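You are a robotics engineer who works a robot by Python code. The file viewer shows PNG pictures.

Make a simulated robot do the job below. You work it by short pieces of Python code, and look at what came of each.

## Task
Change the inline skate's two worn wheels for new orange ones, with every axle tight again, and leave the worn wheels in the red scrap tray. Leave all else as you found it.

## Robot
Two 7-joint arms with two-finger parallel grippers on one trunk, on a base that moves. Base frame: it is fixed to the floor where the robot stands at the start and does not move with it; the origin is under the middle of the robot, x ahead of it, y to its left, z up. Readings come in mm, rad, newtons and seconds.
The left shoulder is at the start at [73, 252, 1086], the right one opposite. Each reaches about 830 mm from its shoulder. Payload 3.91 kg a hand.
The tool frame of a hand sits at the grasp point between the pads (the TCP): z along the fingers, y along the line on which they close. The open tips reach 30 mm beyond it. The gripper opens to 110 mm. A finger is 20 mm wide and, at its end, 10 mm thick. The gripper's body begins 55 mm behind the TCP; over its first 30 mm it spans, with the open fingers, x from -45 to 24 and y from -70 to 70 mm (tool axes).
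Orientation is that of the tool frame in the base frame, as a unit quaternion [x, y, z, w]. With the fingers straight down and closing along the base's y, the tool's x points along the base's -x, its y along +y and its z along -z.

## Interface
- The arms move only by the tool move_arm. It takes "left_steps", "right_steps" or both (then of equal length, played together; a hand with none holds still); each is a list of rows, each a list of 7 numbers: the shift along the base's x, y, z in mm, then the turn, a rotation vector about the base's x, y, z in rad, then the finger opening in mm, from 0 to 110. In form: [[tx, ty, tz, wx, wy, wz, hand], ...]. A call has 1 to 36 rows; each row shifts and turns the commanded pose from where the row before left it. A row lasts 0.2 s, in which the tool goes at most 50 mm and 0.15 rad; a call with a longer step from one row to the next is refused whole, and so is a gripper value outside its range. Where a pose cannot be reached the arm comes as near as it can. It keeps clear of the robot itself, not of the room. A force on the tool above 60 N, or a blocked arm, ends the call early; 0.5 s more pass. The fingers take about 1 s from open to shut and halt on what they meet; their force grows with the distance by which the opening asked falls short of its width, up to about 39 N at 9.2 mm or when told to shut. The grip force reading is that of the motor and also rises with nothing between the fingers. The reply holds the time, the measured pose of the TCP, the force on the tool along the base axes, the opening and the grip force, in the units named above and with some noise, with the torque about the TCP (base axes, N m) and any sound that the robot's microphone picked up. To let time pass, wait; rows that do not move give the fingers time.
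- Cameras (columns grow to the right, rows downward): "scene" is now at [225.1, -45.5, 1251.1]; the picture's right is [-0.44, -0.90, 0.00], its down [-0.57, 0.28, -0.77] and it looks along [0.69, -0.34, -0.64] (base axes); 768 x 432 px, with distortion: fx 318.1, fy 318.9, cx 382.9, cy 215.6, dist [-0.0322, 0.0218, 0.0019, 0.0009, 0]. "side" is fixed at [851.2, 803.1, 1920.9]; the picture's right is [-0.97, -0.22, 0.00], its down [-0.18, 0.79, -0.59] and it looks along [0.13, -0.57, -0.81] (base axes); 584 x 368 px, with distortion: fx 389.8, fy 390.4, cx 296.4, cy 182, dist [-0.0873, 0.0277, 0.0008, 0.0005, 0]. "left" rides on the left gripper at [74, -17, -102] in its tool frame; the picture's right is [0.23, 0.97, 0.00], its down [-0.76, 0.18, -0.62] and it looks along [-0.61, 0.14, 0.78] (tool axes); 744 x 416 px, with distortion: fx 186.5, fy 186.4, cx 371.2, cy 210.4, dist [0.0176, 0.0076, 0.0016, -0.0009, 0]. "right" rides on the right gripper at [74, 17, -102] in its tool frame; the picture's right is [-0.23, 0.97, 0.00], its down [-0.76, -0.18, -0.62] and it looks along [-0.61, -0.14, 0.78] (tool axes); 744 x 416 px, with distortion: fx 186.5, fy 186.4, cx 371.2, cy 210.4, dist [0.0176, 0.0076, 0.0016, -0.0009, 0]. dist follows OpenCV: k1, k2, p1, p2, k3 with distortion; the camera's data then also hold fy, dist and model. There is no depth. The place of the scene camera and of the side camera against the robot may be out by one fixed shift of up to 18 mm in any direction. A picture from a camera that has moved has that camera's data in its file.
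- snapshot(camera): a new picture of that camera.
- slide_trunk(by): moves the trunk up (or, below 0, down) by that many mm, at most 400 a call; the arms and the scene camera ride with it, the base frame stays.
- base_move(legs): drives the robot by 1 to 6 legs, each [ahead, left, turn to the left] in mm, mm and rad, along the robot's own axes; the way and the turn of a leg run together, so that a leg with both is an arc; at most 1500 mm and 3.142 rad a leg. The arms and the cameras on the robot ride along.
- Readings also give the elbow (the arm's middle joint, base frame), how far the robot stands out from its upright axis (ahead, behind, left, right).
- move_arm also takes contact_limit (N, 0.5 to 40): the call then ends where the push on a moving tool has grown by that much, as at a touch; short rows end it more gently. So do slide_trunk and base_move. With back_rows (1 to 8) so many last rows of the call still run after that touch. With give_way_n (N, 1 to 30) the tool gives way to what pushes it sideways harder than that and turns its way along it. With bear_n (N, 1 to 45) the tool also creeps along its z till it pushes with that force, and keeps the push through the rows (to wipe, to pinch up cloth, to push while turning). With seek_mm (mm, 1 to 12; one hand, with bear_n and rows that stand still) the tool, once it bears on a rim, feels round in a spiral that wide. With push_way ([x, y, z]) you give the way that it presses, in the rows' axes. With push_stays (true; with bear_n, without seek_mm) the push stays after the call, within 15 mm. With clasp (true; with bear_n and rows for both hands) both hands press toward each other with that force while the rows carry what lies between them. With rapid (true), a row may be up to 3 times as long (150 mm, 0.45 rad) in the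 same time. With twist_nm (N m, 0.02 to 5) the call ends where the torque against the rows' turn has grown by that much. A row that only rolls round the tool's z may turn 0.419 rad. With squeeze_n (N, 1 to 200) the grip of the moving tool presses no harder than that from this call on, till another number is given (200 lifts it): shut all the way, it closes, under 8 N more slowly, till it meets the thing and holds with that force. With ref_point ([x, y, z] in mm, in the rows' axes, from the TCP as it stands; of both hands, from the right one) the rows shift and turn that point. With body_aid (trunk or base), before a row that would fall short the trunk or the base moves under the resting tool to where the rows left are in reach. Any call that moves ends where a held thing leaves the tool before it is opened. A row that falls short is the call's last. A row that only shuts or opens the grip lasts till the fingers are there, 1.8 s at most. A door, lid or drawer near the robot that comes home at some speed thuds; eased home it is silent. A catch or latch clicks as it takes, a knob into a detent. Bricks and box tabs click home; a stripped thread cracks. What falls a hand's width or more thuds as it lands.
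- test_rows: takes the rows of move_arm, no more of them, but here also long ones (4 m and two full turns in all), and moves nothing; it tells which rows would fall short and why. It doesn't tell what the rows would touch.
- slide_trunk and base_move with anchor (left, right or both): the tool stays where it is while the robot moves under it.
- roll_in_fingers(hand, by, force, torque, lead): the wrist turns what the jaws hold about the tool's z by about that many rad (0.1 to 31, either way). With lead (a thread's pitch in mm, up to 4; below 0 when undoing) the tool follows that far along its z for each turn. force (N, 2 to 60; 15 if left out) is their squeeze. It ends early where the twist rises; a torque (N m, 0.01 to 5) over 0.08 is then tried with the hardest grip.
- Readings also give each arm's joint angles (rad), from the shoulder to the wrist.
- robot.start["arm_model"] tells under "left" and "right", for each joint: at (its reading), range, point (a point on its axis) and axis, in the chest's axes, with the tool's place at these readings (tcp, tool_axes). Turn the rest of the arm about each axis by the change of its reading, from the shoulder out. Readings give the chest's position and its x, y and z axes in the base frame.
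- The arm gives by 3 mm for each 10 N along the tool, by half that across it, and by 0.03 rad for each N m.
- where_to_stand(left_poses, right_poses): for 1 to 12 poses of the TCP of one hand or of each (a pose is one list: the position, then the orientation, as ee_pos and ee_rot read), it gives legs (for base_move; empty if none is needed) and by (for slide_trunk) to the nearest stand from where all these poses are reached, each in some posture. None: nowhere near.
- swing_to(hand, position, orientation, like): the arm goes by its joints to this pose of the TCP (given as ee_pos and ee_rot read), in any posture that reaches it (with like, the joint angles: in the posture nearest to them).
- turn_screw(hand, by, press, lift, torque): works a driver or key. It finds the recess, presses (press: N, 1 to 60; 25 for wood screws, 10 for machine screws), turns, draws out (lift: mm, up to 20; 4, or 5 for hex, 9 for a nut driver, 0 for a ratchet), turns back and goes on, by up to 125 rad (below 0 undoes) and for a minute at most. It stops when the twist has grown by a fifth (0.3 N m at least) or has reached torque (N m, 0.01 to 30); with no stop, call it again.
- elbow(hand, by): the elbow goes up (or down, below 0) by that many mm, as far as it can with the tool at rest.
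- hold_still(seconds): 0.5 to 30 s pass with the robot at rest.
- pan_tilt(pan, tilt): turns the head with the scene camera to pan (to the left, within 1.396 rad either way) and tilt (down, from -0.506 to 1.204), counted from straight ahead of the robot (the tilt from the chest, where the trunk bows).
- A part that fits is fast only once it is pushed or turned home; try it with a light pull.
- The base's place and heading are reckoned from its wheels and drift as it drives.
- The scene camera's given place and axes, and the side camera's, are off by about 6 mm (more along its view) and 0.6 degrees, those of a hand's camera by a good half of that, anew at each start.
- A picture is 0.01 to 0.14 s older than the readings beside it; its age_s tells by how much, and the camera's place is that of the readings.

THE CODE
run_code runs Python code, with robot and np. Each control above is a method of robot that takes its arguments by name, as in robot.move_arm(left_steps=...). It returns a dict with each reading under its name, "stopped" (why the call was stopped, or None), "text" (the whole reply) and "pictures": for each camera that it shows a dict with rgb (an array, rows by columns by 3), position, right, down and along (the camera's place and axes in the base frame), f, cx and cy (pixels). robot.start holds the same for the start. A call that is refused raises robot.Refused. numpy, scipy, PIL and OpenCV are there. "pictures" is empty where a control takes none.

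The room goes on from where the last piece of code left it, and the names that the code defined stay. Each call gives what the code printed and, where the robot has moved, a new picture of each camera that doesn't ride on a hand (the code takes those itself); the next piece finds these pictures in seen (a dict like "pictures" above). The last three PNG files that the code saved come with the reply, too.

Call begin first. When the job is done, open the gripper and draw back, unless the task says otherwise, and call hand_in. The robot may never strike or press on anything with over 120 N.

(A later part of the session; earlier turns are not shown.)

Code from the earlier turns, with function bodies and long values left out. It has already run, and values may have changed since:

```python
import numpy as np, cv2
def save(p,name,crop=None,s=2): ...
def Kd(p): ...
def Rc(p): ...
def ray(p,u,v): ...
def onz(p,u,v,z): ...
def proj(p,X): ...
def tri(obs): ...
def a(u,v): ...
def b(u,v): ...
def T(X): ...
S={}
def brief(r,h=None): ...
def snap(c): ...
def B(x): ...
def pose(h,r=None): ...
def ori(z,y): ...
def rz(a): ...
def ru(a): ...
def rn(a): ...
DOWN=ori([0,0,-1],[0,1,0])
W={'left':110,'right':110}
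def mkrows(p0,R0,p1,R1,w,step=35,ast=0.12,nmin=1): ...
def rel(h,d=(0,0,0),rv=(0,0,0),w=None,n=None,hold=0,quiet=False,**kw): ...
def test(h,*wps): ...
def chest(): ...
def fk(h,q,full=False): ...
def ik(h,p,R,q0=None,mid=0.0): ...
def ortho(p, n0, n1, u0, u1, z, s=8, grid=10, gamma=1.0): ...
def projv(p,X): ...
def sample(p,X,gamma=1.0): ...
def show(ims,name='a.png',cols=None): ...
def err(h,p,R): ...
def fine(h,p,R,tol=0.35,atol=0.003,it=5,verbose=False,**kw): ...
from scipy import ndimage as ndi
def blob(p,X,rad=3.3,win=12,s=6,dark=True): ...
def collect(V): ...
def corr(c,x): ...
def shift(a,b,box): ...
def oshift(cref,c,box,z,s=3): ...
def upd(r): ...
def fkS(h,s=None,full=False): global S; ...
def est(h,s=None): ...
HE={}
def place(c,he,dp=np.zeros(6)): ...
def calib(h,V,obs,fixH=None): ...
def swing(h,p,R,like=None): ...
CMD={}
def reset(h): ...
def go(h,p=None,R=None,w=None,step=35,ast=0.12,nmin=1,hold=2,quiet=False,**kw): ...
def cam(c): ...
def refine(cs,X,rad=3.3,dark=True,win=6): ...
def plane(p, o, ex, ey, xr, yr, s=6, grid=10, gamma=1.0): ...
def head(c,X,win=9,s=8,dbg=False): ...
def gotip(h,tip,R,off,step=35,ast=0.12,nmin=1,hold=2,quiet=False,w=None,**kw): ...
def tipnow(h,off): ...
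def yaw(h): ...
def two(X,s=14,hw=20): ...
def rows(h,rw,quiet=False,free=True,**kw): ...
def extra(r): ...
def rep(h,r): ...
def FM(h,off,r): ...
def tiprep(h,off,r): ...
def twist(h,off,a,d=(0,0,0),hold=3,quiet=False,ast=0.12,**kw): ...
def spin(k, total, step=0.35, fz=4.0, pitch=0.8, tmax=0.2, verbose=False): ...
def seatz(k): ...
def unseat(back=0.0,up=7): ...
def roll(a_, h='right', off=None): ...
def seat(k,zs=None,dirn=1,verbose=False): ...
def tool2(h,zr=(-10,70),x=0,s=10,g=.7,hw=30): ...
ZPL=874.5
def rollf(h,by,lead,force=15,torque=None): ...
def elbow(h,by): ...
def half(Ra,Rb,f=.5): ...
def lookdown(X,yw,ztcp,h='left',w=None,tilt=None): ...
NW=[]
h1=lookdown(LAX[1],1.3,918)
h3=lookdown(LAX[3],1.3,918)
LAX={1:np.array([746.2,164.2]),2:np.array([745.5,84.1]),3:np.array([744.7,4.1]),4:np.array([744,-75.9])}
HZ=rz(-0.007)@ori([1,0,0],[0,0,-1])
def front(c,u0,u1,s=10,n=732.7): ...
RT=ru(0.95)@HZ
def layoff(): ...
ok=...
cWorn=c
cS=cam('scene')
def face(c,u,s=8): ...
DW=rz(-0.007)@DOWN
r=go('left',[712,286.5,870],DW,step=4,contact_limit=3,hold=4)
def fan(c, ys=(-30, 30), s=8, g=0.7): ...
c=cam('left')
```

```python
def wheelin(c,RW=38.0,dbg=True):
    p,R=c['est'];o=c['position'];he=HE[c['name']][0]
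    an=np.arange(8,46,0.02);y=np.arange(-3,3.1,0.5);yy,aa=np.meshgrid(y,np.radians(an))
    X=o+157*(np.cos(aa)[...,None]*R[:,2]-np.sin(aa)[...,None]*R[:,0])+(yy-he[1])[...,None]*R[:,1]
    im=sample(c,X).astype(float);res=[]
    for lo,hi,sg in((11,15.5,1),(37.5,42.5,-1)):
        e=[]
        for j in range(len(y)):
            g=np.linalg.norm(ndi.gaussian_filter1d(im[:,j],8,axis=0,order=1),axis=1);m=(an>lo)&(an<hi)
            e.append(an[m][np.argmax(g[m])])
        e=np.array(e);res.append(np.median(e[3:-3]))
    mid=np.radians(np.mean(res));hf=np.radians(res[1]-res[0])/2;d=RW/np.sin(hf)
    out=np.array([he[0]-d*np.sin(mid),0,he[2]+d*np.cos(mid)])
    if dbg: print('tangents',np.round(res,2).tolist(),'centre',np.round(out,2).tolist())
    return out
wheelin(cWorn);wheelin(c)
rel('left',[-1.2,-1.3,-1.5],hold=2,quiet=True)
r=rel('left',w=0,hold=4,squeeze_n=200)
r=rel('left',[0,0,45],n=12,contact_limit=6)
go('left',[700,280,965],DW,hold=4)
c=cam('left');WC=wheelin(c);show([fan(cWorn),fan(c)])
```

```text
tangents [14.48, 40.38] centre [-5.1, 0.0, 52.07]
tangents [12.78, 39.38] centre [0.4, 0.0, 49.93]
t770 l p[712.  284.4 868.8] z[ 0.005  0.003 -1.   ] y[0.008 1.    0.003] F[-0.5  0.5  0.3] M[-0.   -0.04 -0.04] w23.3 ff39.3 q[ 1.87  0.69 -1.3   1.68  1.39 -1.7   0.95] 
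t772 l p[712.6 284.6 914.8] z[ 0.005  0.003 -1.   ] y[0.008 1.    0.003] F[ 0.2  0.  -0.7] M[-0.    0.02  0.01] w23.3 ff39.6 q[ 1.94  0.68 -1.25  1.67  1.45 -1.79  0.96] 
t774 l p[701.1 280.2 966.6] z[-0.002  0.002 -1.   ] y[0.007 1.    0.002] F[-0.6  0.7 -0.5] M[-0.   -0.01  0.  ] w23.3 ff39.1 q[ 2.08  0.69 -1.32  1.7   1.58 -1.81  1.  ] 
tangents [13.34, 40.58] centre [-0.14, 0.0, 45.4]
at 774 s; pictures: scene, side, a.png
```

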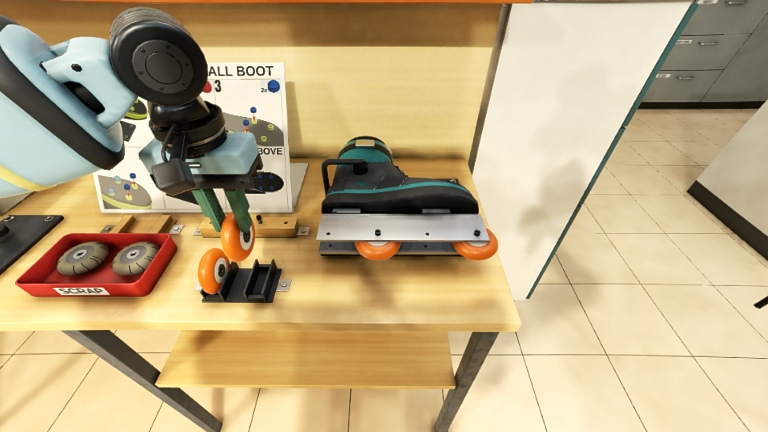

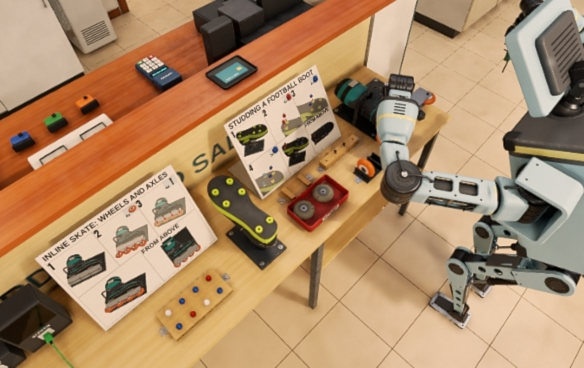

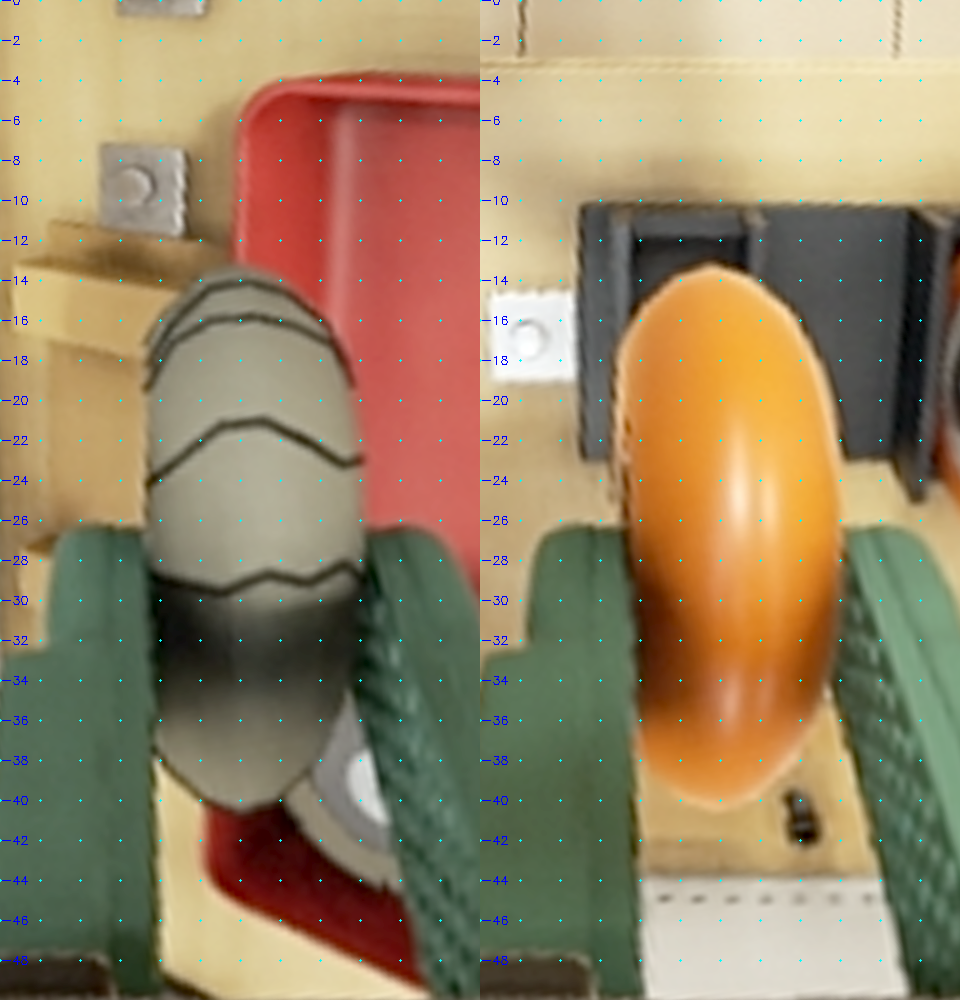

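```python
go('left',[680,230,975],half(DW,HZ),quiet=True);go('left',[635,170,940],HZ,quiet=True)
go('left',[635,4.1,905],HZ,quiet=True);go('left',[640,4.4,857.8],HZ,step=20,hold=4)
c=cam('left');WC=wheelin(c);show([fan(c)],'b.png');show([front(c,-60,140,s=8,n=731.5)],cols=1)
```

```text
t781 l p[639.7   5.7 856.5] z[ 1.    -0.01  -0.004] y[-0.004  0.004 -1.   ] F[-0.1  0.1 -0.5] M[-0.01  0.07  0.02] w23.3 ff39.0 q[ 1.07  0.03 -1.37  1.8  -1.   -1.5   2.86] 
tangents [13.38, 40.52] centre [-0.38, 0.0, 45.94]
at 781 s; pictures: scene, side, b.png, a.png
```

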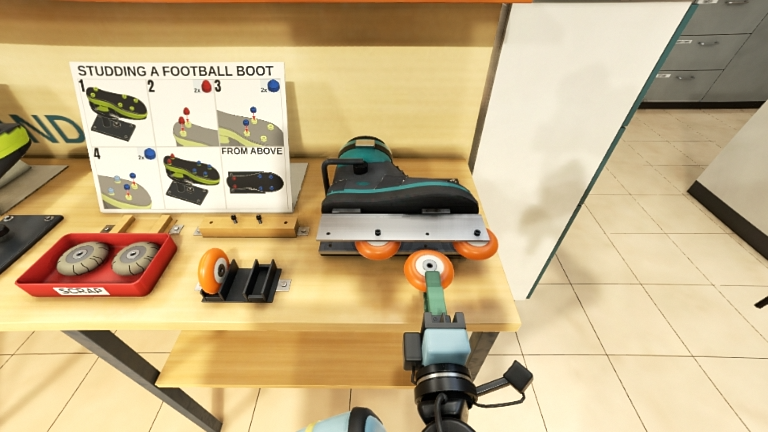

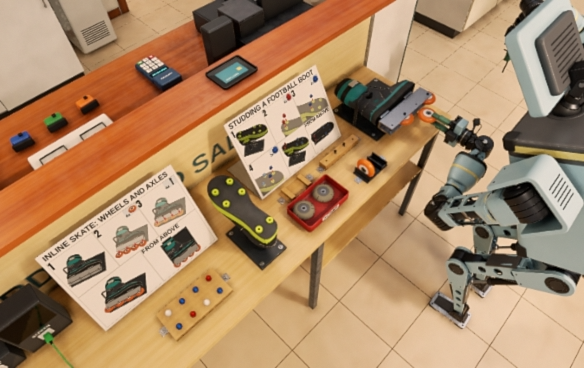

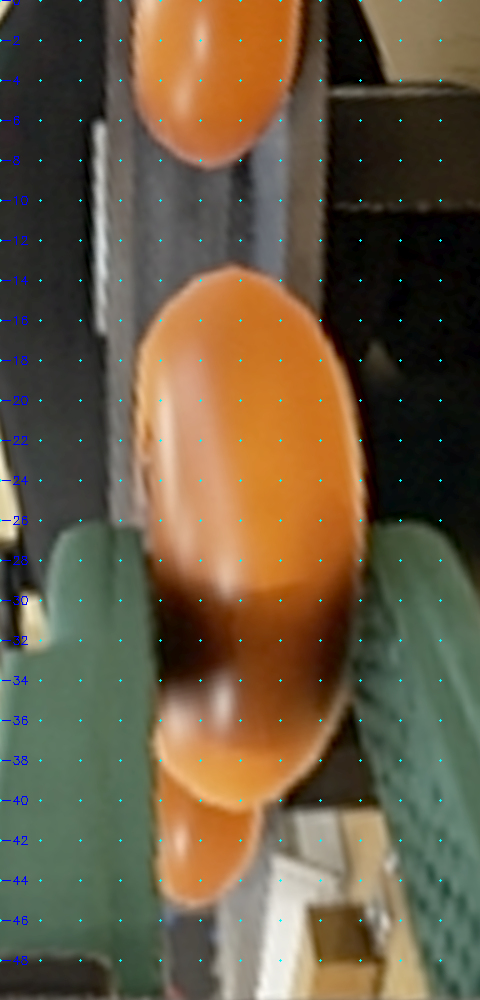

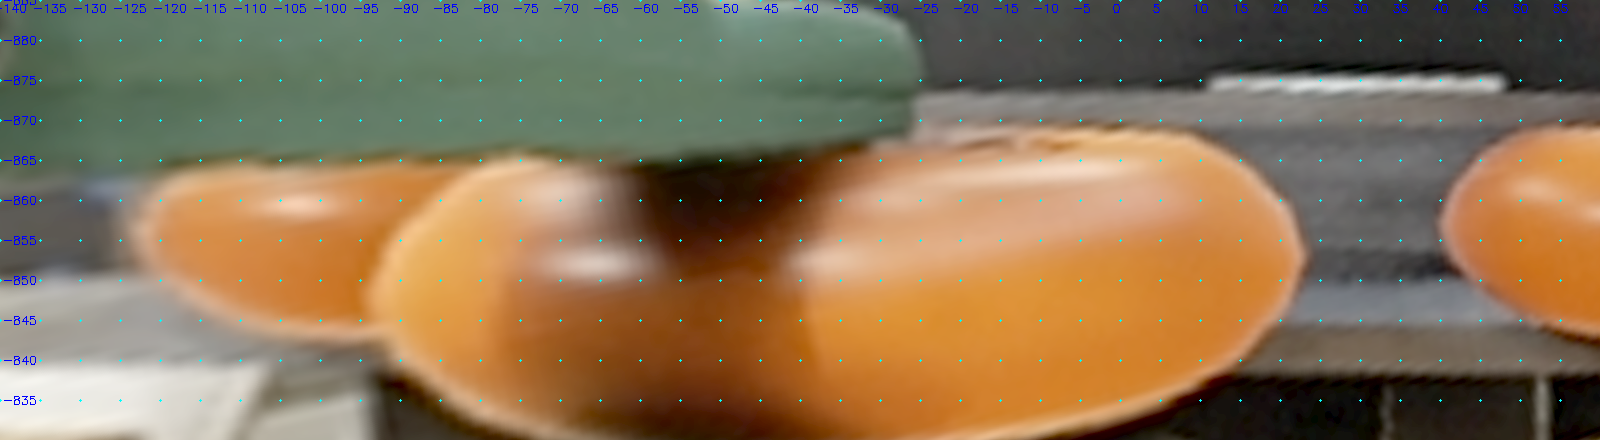

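```python
for nn in(655,668,680,690,698.4):
    r=go('left',[nn,4.0,857.8],HZ,step=2,contact_limit=5,hold=2,free=False)
    if r['stopped']: break
c=cam('left');WC=wheelin(c);show([fan(c)],'b.png');show([front(c,-60,140,s=8,n=731.5)],cols=1)
```

```text
t784 l p[656.3   3.3 858.1] z[ 1.    -0.01  -0.003] y[-0.003  0.003 -1.   ] F[-0.4  0.1 -1. ] M[-0.02  0.06  0.  ] w23.3 ff38.8 q[ 1.05  0.01 -1.31  1.76 -1.01 -1.43  2.85] 
t786 l p[668.4   3.5 857.6] z[ 1.    -0.01  -0.006] y[-0.006  0.003 -1.   ] F[ 0.2 -0.1 -3.4] M[-0.04  0.16 -0.02] w23.3 ff38.9 q[ 1.06  0.01 -1.29  1.74 -0.99 -1.41  2.85] 
t788 l p[681.2   4.2 857.3] z[ 1.    -0.008 -0.009] y[-0.009  0.003 -1.   ] F[ 0.2  0.5 -4.4] M[-0.    0.21 -0.01] w23.3 ff39.0 q[ 1.07  0.   -1.26  1.71 -0.98 -1.38  2.86] 
t789 l p[690.8   3.6 857.4] z[ 1.    -0.008 -0.009] y[-0.009  0.003 -1.   ] F[-0.4  0.5 -4.1] M[-0.02  0.27  0.01] w23.3 ff38.8 q[ 1.04 -0.02 -1.21  1.68 -1.   -1.32  2.84] 
t791 l p[699.2   3.  857.9] z[ 1.    -0.011 -0.008] y[-0.008  0.002 -1.   ] F[-1.  -0.5 -3.7] M[ 0.01  0.25 -0.02] w23.3 ff39.3 q[ 1.06 -0.02 -1.2   1.66 -0.99 -1.3   2.85] 
tangents [13.3, 40.5] centre [-0.1, 0.0, 45.69]
at 791 s; pictures: scene, side, b.png, a.png
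```

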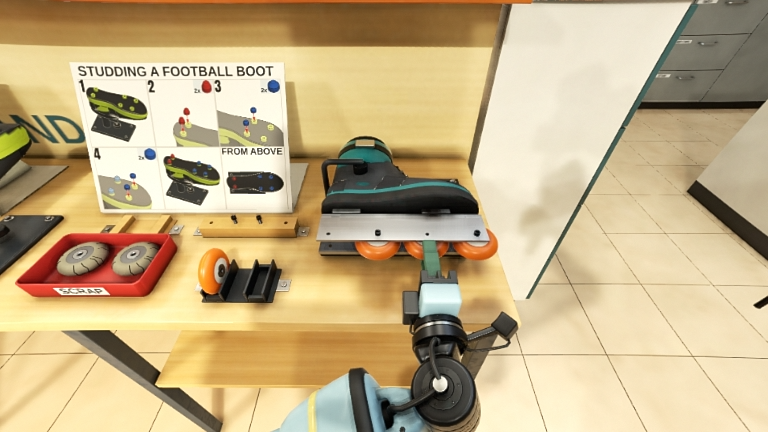

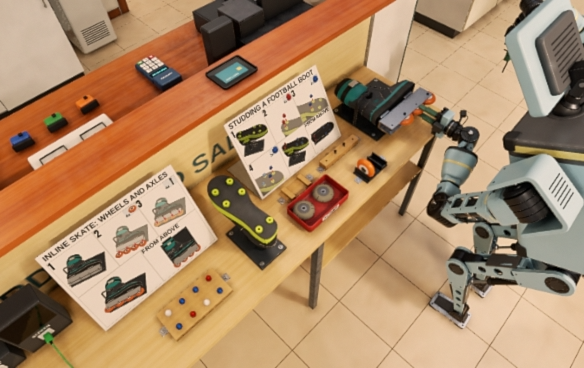

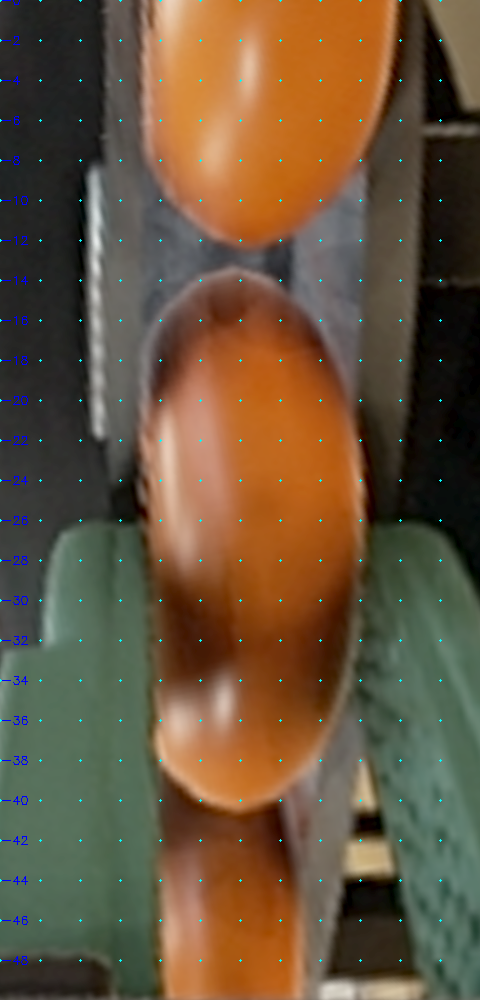

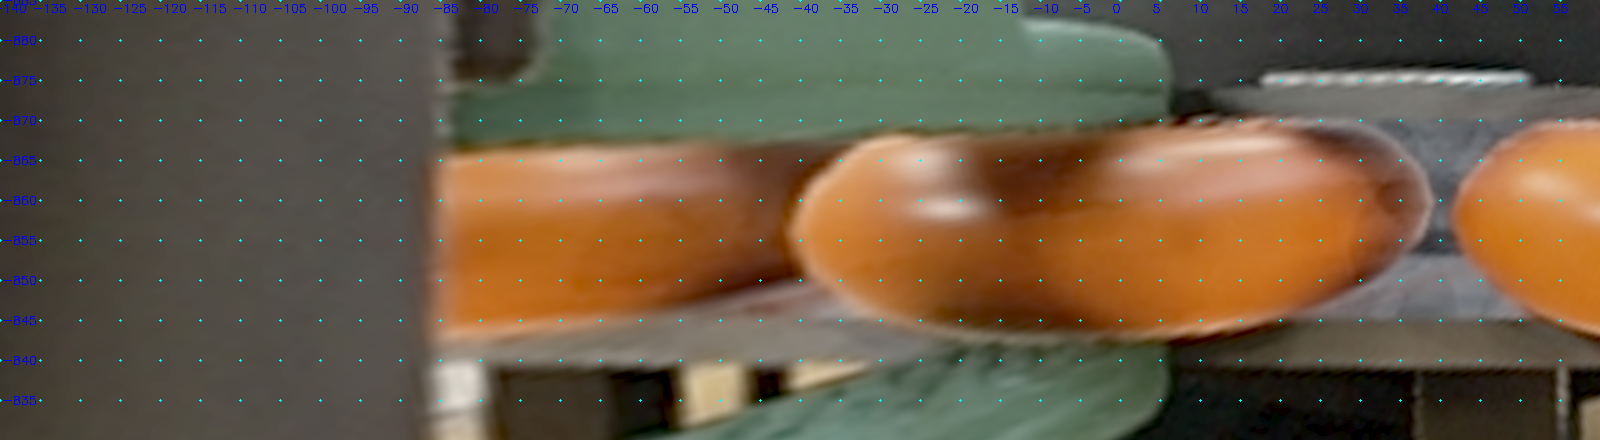

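```python
INS={3:(CMD['left'][0].copy(),est('left'))}
rows('left',[[0,0,0,0,0,0,w] for w in(27,31,36,44,44,44)]);W['left']=44
c=cam('left');wheelin(c)
rel('left',[-50,0,0],n=6,quiet=True)
def to_top():
    go('left',[640,CMD['left'][0][1],905],HZ,quiet=True);go('left',[640,165,945],HZ,quiet=True)
    go('left',[690,190,975],half(DOWN,HZ),quiet=True);go('left',[720,170,975],DOWN,quiet=True)
def to_level():
    go('left',[720,170,975],DOWN,quiet=True);go('left',[690,190,975],half(DOWN,HZ),quiet=True);go('left',[640,165,945],HZ,quiet=True)
to_top()
go('left',[730,110,945],rz(1.3)@DOWN,quiet=True)
h3n=lookdown(LAX[3],1.3,918)
show([ortho(h3,700,775,-20,55,ZPL,12,gamma=.8),ortho(h3n,700,775,-20,55,ZPL,12,gamma=.8)])
```

```text
t793 l p[699.7   3.5 858.2] z[ 1.    -0.009 -0.007] y[-0.007  0.001 -1.   ] F[-0.6 -0.7  0.5] M[ 0.01 -0.    0.05] w44.4 ff0.0 q[ 1.06 -0.02 -1.2   1.66 -0.99 -1.3   2.85] 
tangents [13.34, 40.46] centre [-0.31, 0.0, 46.11]
at 805 s; pictures: scene, side, a.png
```

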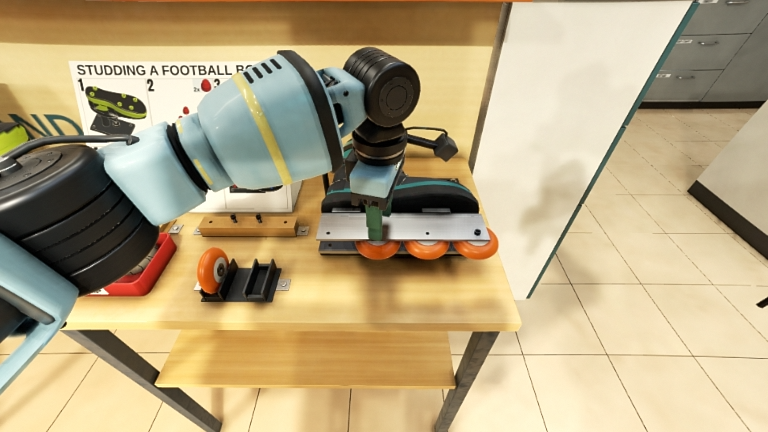

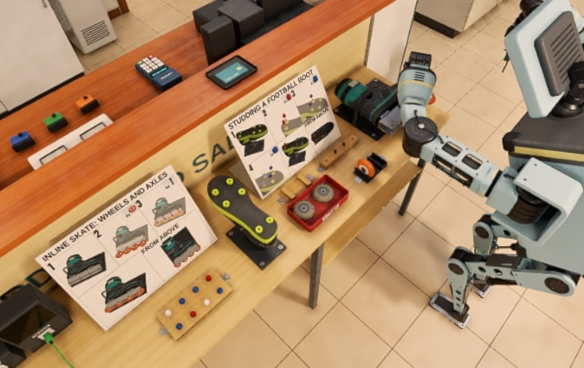

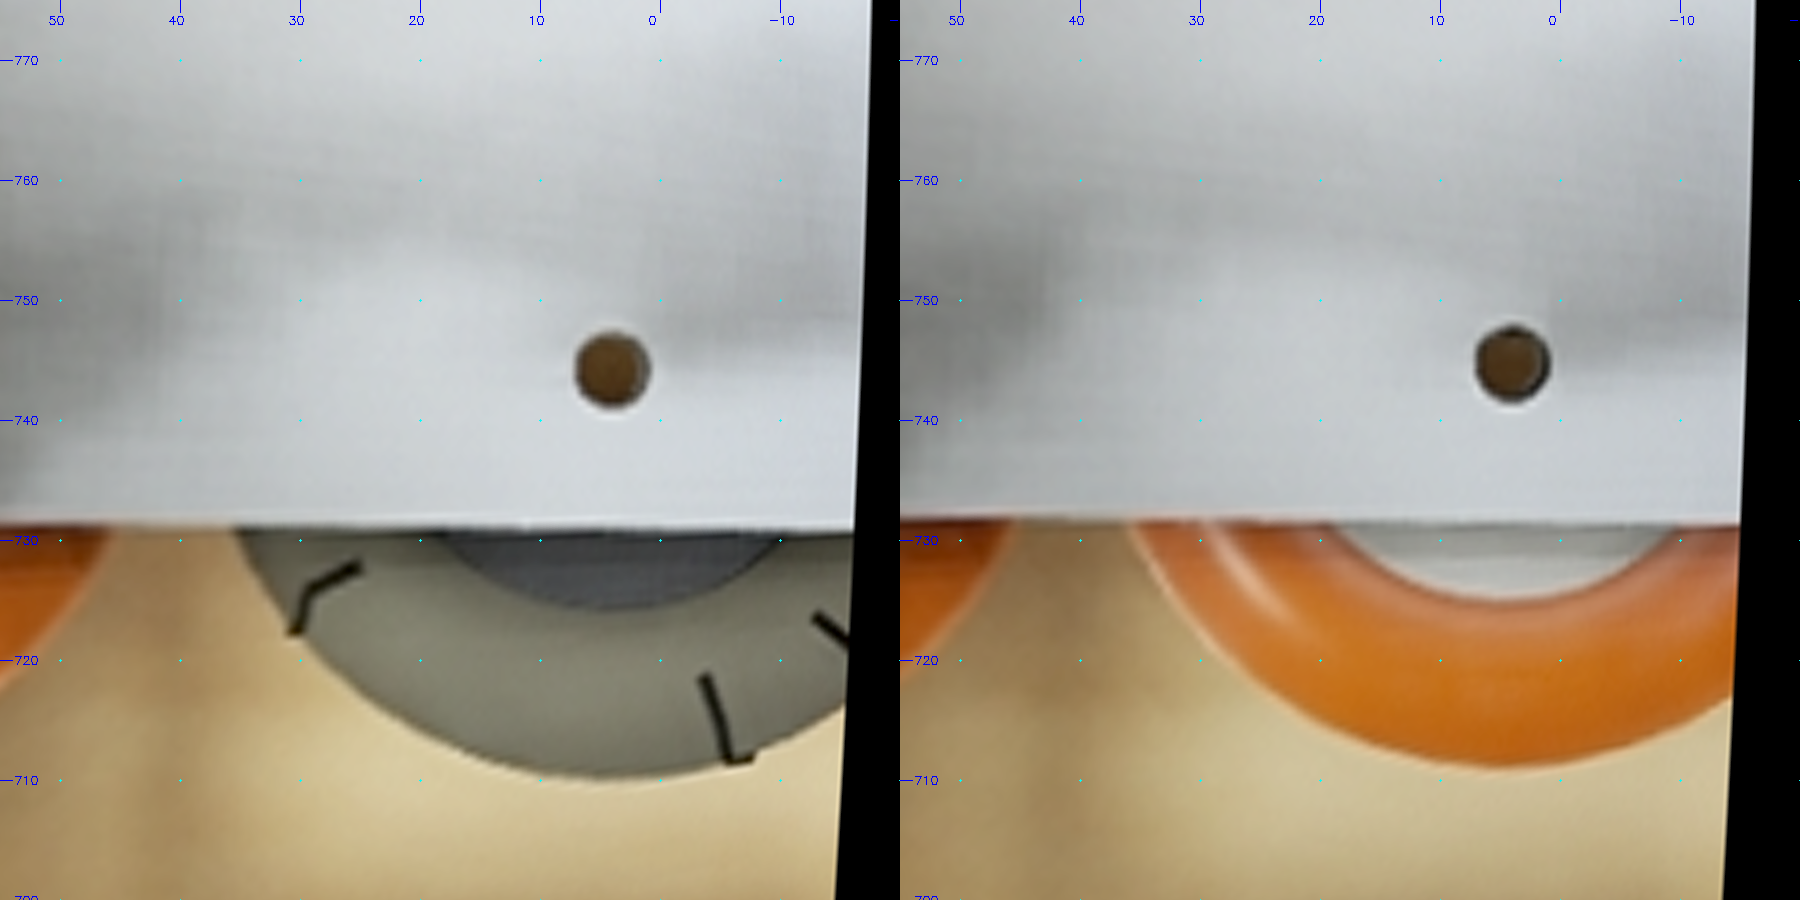

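```python
go('left',[735,110,950],quiet=True);go('left',[720,250,960],DW,quiet=True)
go('left',[711.5,355,940],DW,w=44,quiet=True)
r=go('left',[711.5,355,900],DW,step=15,quiet=True);r=go('left',[711.5,355,869],DW,step=4,contact_limit=3,hold=4)
c=cam('left');WC=wheelin(c);show([fan(c)])
```

```text
t814 l p[711.7 355.4 869. ] z[-0.002  0.001 -1.   ] y[0.005 1.    0.001] F[-0.  -0.1 -0.6] M[ 0.02 -0.02 -0.02] w44.4 ff0.0 q[ 1.92  0.84 -1.38  1.67  1.45 -1.63  0.81] 
tangents [13.84, 40.22] centre [-2.66, 0.0, 49.91]
at 814 s; pictures: scene, side, a.png
```

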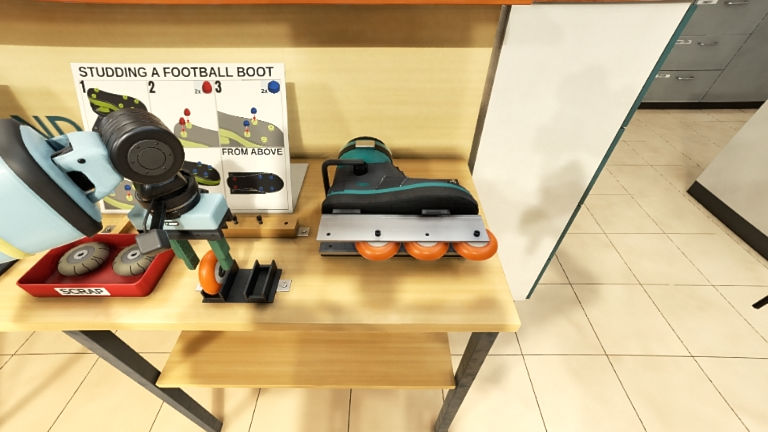

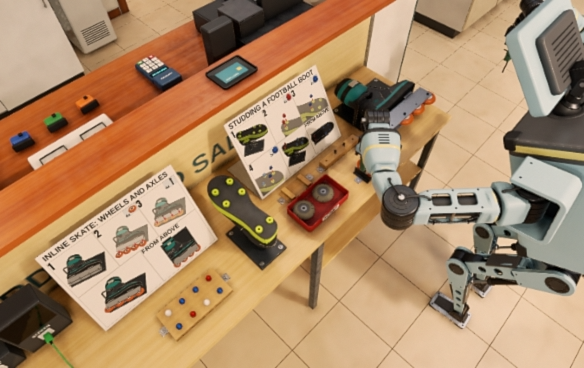

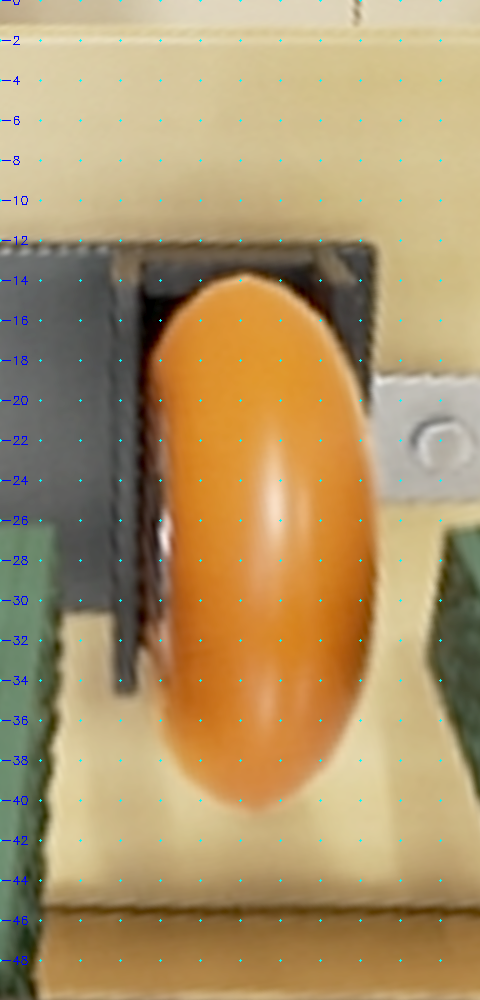

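```python
rel('left',[1,1,-1],hold=2,quiet=True)
r=rel('left',w=0,hold=4,squeeze_n=200)
r=rel('left',[0,0,45],n=12,contact_limit=6)
go('left',[700,320,965],DW,hold=4,quiet=True)
c0=cam('left');WC=wheelin(c0)
go('left',[680,230,975],half(DW,HZ),quiet=True);go('left',[635,170,940],HZ,quiet=True)
go('left',[640,164.6,857.5],HZ,step=20,hold=4)
c=cam('left');WC=wheelin(c);show([fan(c0),fan(c)],'b.png')
```

```text
t816 l p[712.3 357.1 868.4] z[ 0.008 -0.    -1.   ] y[ 0.007  1.    -0.   ] F[-0.2  0.7  0.3] M[-0.02  0.01 -0.02] w23.3 ff38.9 q[ 1.91  0.85 -1.38  1.68  1.44 -1.62  0.81] 
t819 l p[712.2 356.6 914.3] z[ 0.007  0.    -1.   ] y[0.006 1.    0.   ] F[ 0.5 -0.  -1. ] M[-0.    0.02  0.  ] w23.3 ff38.8 q[ 2.    0.85 -1.36  1.68  1.51 -1.7   0.82] 
tangents [13.4, 40.66] centre [-0.27, 0.0, 45.21]
t827 l p[639.3 164.2 857.8] z[ 1.    -0.003 -0.002] y[-0.002 -0.003 -1.   ] F[ 0.5 -0.8 -1. ] M[-0.01  0.09  0.  ] w23.3 ff39.3 q[ 0.86  0.45 -1.14  2.17 -0.98 -1.3   2.84] 
tangents [13.44, 40.46] centre [-0.7, 0.0, 46.57]
at 827 s; pictures: scene, side, b.png
```

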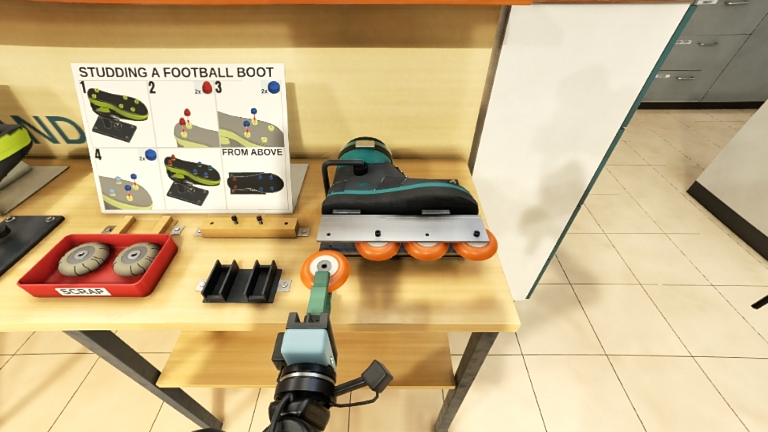

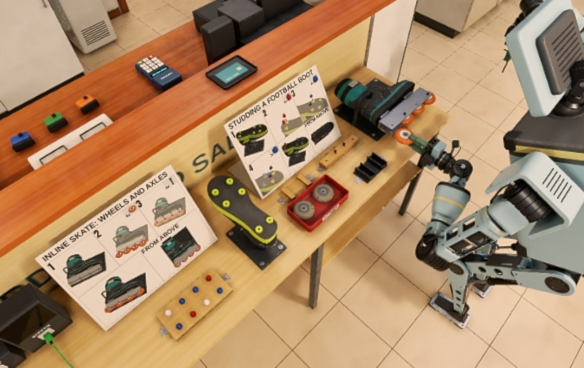

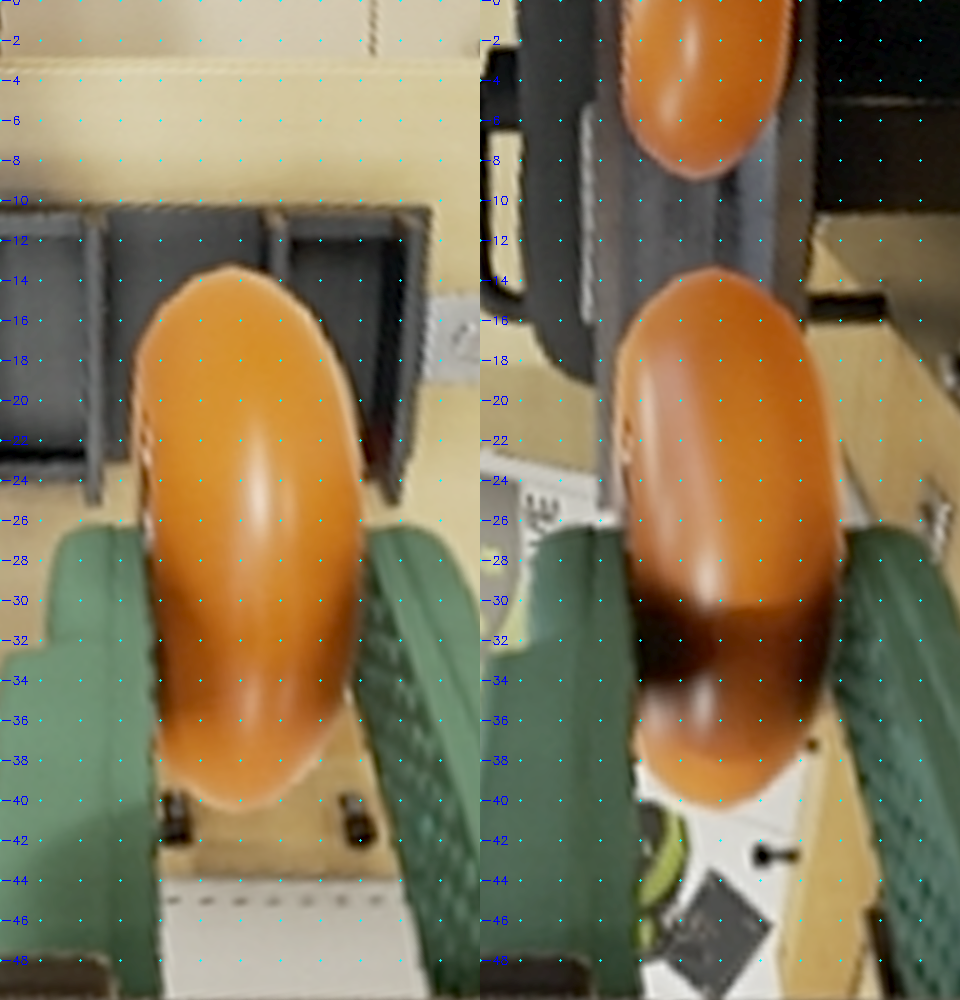

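```python
for nn in(656,669,681,691,699.9):
    r=go('left',[nn,164.0,857.0],HZ,step=2,contact_limit=6,hold=2,free=False)
    if r['stopped']: break
c=cam('left');WC=wheelin(c);show([fan(c)],'b.png')
```

```text
t830 l p[656.4 164.4 856.8] z[ 1.    -0.002 -0.002] y[-0.002 -0.004 -1.   ] F[ 0.6 -0.7 -0.9] M[-0.    0.02 -0.02] w23.3 ff38.9 q[ 0.84  0.42 -1.06  2.13 -0.96 -1.23  2.82] 
t832 l p[670.4 164.4 856.2] z[ 1.    -0.003  0.001] y[ 0.001 -0.004 -1.   ] F[-0.4  0.  -0.3] M[-0.01  0.05 -0.02] w23.3 ff38.8 q[ 0.82  0.39 -1.    2.1  -0.96 -1.16  2.8 ] 
t834 l p[681.7 164.9 856.3] z[ 1.    -0.002 -0.   ] y[-0.    -0.004 -1.   ] F[-0.4  0.1 -0.2] M[ 0.01  0.01 -0.02] w23.3 ff38.9 q[ 0.84  0.38 -0.98  2.07 -0.94 -1.15  2.8 ] 
t835 l p[691.3 163.9 857. ] z[ 1.    -0.002 -0.002] y[-0.002 -0.004 -1.   ] F[-1.5 -0.8  0.6] M[-0.03  0.05  0.03] w23.3 ff39.5 q[ 0.81  0.34 -0.93  2.05 -0.93 -1.09  2.76] 
t837 l p[699.4 164.1 857.3] z[ 1.    -0.005 -0.005] y[-0.005 -0.004 -1.   ] F[-2.7  0.8 -0.3] M[-0.01  0.17 -0.01] w23.3 ff39.2 q[ 0.83  0.34 -0.92  2.03 -0.92 -1.08  2.76] 
tangents [12.38, 40.64] centre [3.54, 0.0, 40.86]
at 837 s; pictures: scene, side, b.png
```

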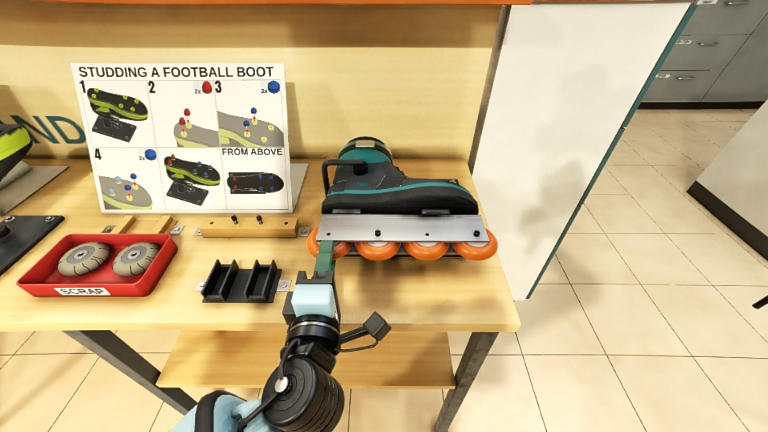

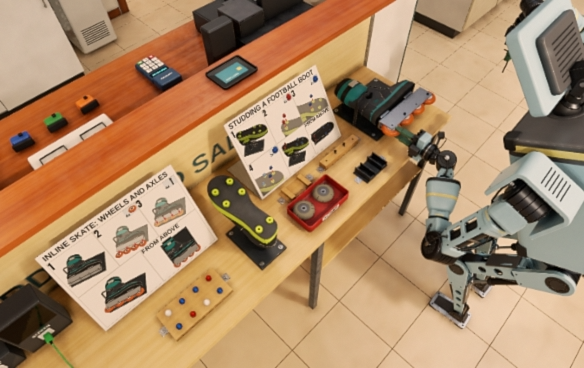

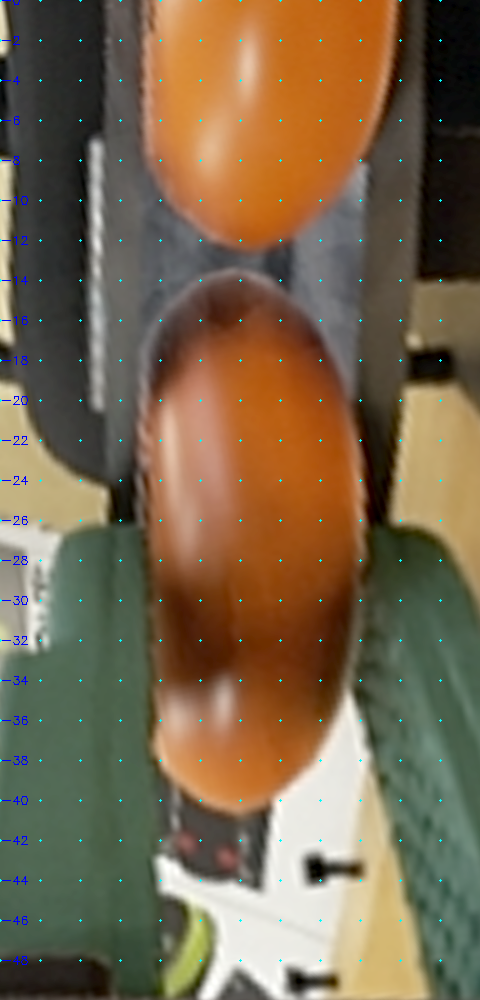

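```python
INS[1]=(CMD['left'][0].copy(),est('left'))
rows('left',[[0,0,0,0,0,0,w] for w in(27,31,36,44,44,44)]);W['left']=44
rel('left',[-50,0,0],n=6,quiet=True)
to_top()
go('left',[735,235,950],rz(1.3)@DOWN,quiet=True)
h1n=lookdown(LAX[1],1.3,918)
show([ortho(h1,700,775,140,215,ZPL,12,gamma=.8),ortho(h1n,700,775,140,215,ZPL,12,gamma=.8)])
```

```text
t839 l p[700.2 164.2 857.3] z[ 1.    -0.003  0.002] y[ 0.002 -0.004 -1.   ] F[-0.8  0.4 -0.4] M[ 0.04 -0.    0.01] w43.5 ff0.1 q[ 0.83  0.34 -0.91  2.02 -0.93 -1.07  2.77]
at 852 s; pictures: scene, side, a.png
```

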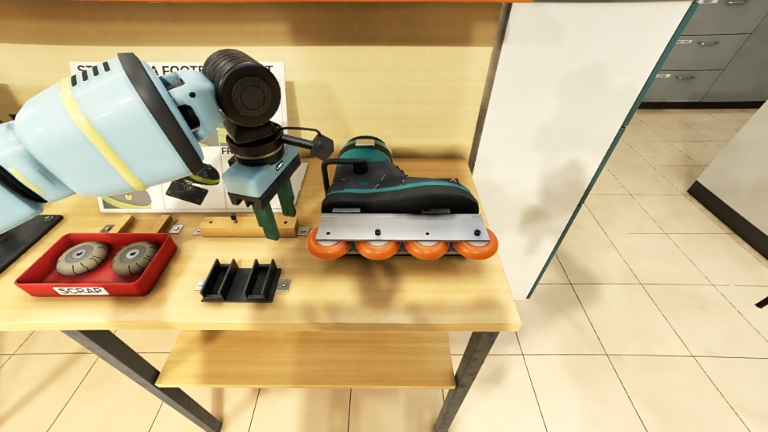

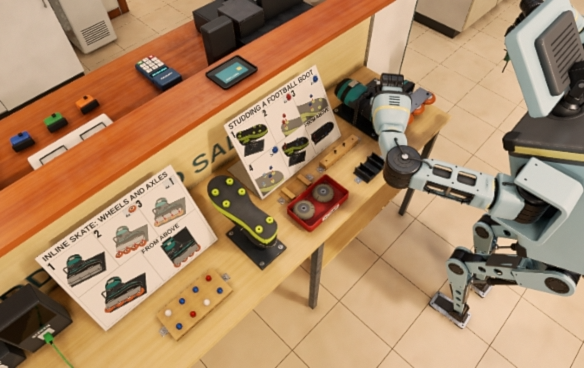

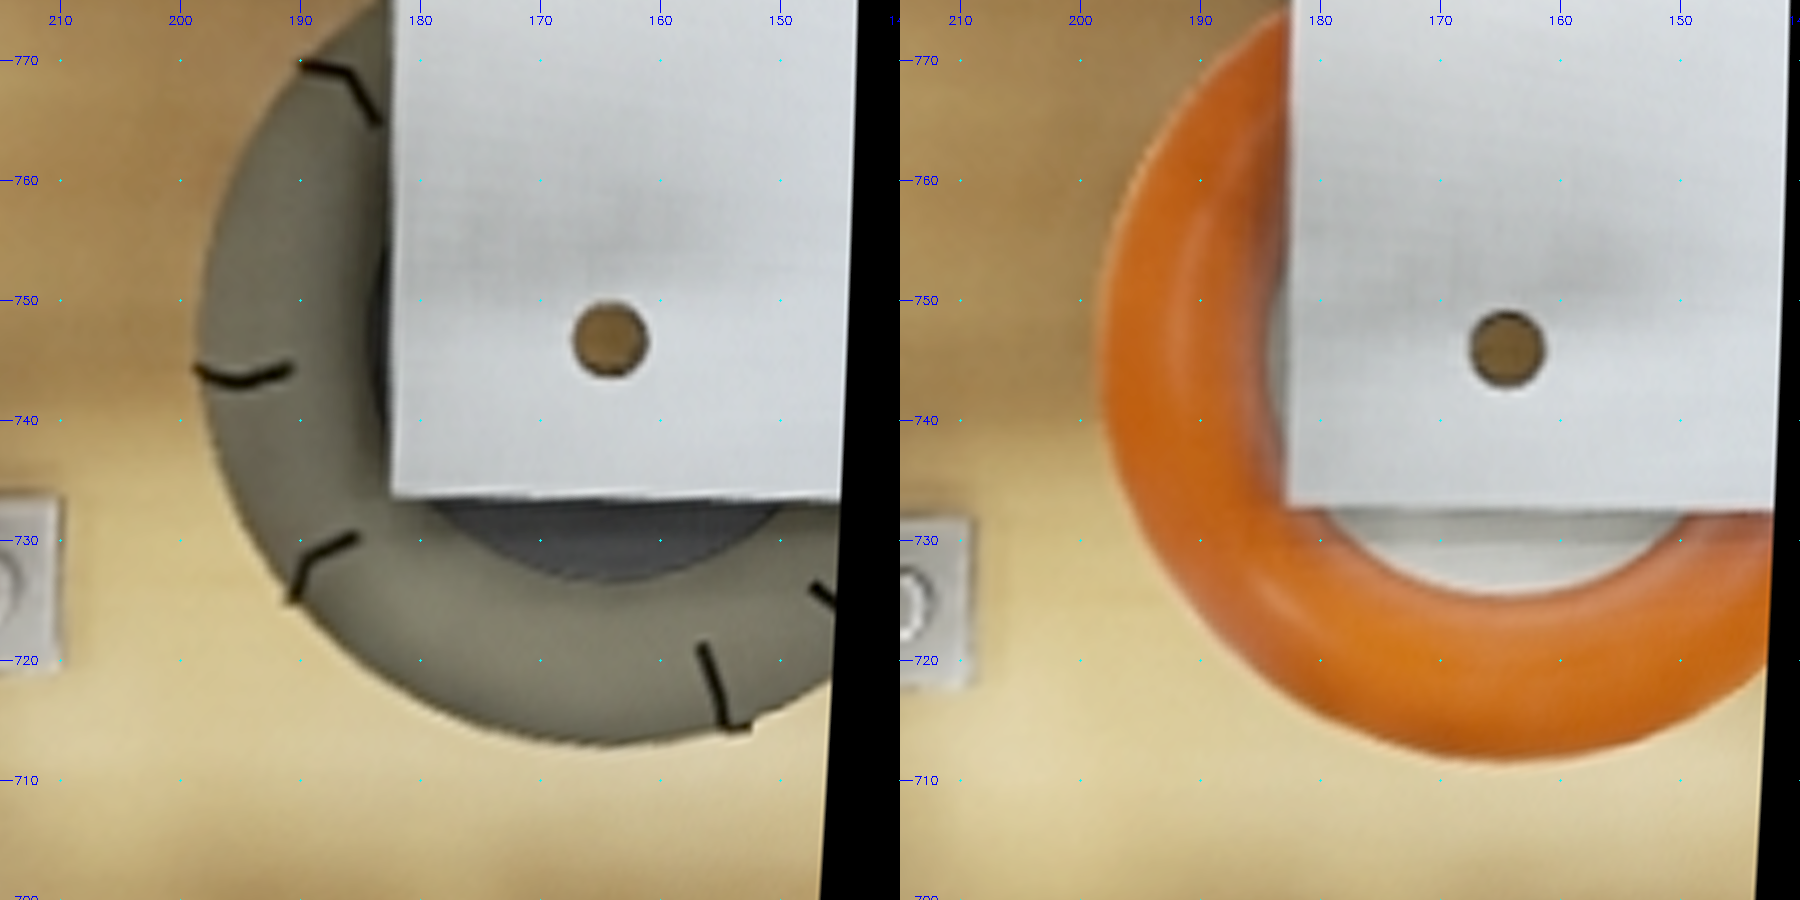

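```python
go('left',[690,290,975],rz(0.3)@DOWN,quiet=True)
r=upd(robot.base_move(legs=[[85,0,0]]));upd(robot.hold_still(seconds=2));print(extra(r),T([*S['robot x, y, heading'][:2],0]),S['robot x, y, heading'])
reset('left');reset('right')
VH=[]
for p,R in [([746,164,940],DOWN),([746,84,930],DOWN),([746,4,925],DOWN),([746,164,925],DOWN)]:
    r=go('left',p,R,w=60,hold=5,quiet=True);VH.append(cam('left'))
for k in(1,3): print(k,[np.round(blob(c,[*LAX[k],ZPL],3.15,win=5)[0][:2],1).tolist() for c in VH])
for k in(2,4): print(k,[np.round(head(c,[*LAX[k],ZPL+2.5])[:2],1).tolist() for c in VH[:3]])
go('left',[790,260,965],DOWN,quiet=True);go('left',[842,320,930],DOWN,quiet=True)
go('left',[842,320,875],DOWN,w=30,hold=4);c=cam('left')
print(blob(c,[841,270,807])[0],blob(c,[842,420,807])[0])
show([ortho(c,815,875,290,400,820,10,gamma=.6)],'b.png')
```

```text
[252.3  78.2   0. ] [255.4, -67.4, -0.567]
1 [[745.8, 164.1], [746.4, 165.1], [746.8, 166.1], [746.3, 164.4]]
3 [[744.3, 3.7], [744.6, 3.7], [745.0, 4.4], [744.6, 4.0]]
2 [[745.2, 83.7], [745.3, 84.3], [745.9, 85.0]]
4 [[742.3, -77.7], [744.0, -76.8], [744.5, -76.3]]
t868 l p[840. 322. 874.] z[ 0.007 -0.002 -1.   ] y[ 0.002  1.    -0.002] F[-0.3  0.9  0.7] M[-0.02 -0.04  0.01] w29.7 ff0.0 q[ 1.96  0.69 -1.42  1.48  1.45 -1.61  0.78] 
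[841.9 269.4 807. ] [843.2 418.9 807. ]
at 869 s; pictures: scene, side, b.png
```

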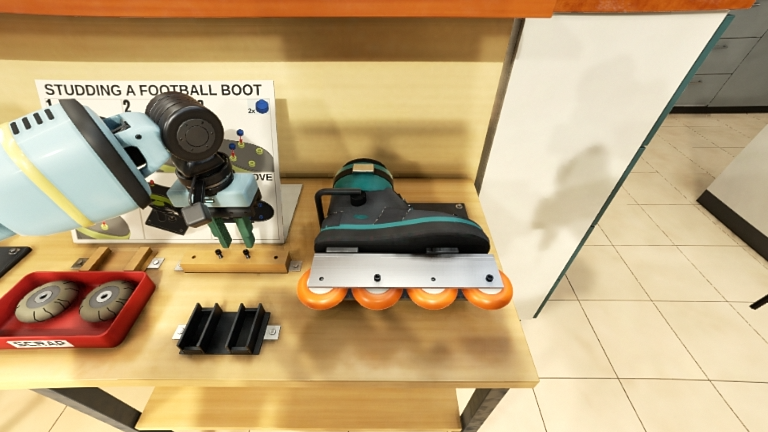

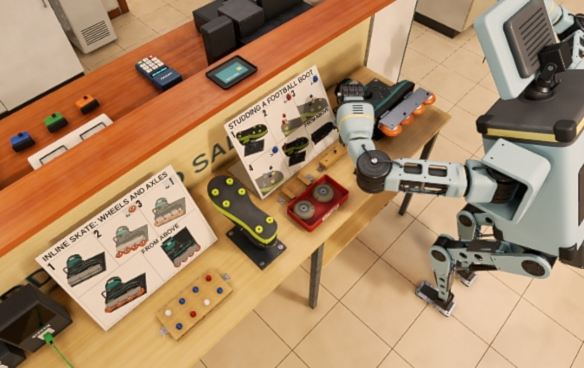

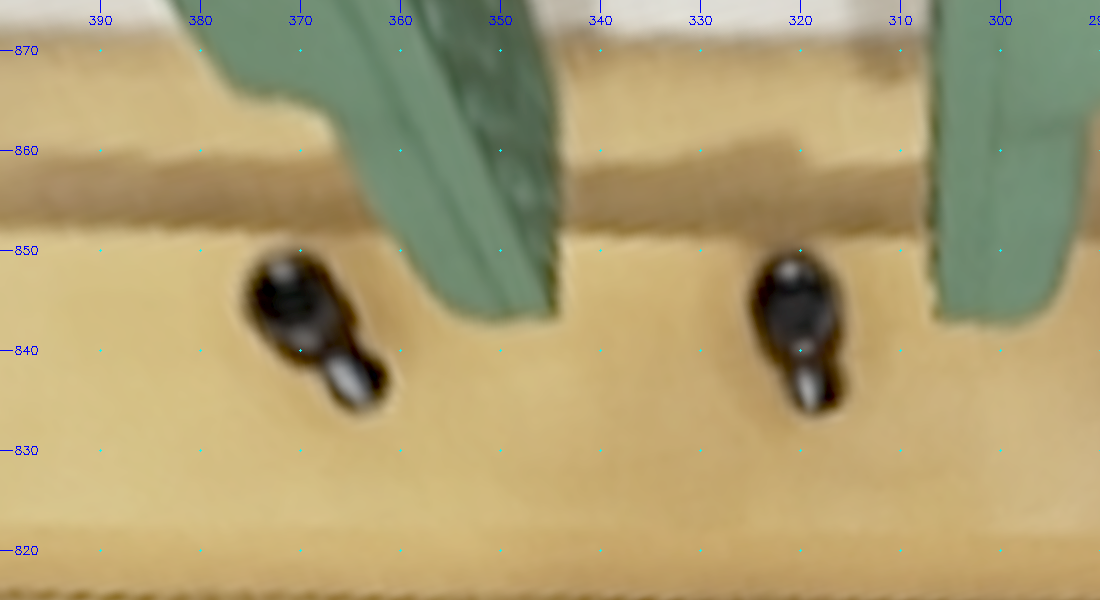

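```python
LAX={1:np.array([746.3,164.6]),2:np.array([745.6,84.4]),3:np.array([744.7,4.1]),4:np.array([744.0,-76.0])}
go('left',[843.6,319.8,858],DOWN,w=22,quiet=True)
r=go('left',[843.6,319.8,844.0],DOWN,step=3,contact_limit=3,hold=3)
c,im0=tool2('left',(0,90))
r=rel('left',w=0,hold=4,squeeze_n=200)
c,im1=tool2('left',(0,90))
r=rel('left',[0,0,40],n=16,contact_limit=5,hold=2)
c,im2=tool2('left',(0,90));show([im0,im1,im2])
```

```text
t871 l p[843.7 319.6 843.9] z[-0.003 -0.001 -1.   ] y[ 0.002  1.    -0.001] F[0.6 0.  0.3] M[0.02 0.01 0.03] w21.9 ff0.1 q[ 1.91  0.67 -1.43  1.44  1.42 -1.57  0.76] 
t872 l p[843.5 319.3 843.7] z[ 0.003  0.004 -1.   ] y[0.003 1.    0.004] F[ 1.   0.4 -1. ] M[ 0.03 -0.03  0.  ] w8.4 ff38.6 q[ 1.91  0.67 -1.43  1.45  1.41 -1.57  0.77] 
t876 l p[843.5 318.3 882.7] z[ 0.002  0.004 -1.   ] y[0.004 1.    0.004] F[ 0.1  0.2 -0.3] M[ 0.01 -0.    0.  ] w8.4 ff39.0 q[ 1.97  0.67 -1.4   1.46  1.45 -1.65  0.78]
at 876 s; pictures: scene, side, a.png
```

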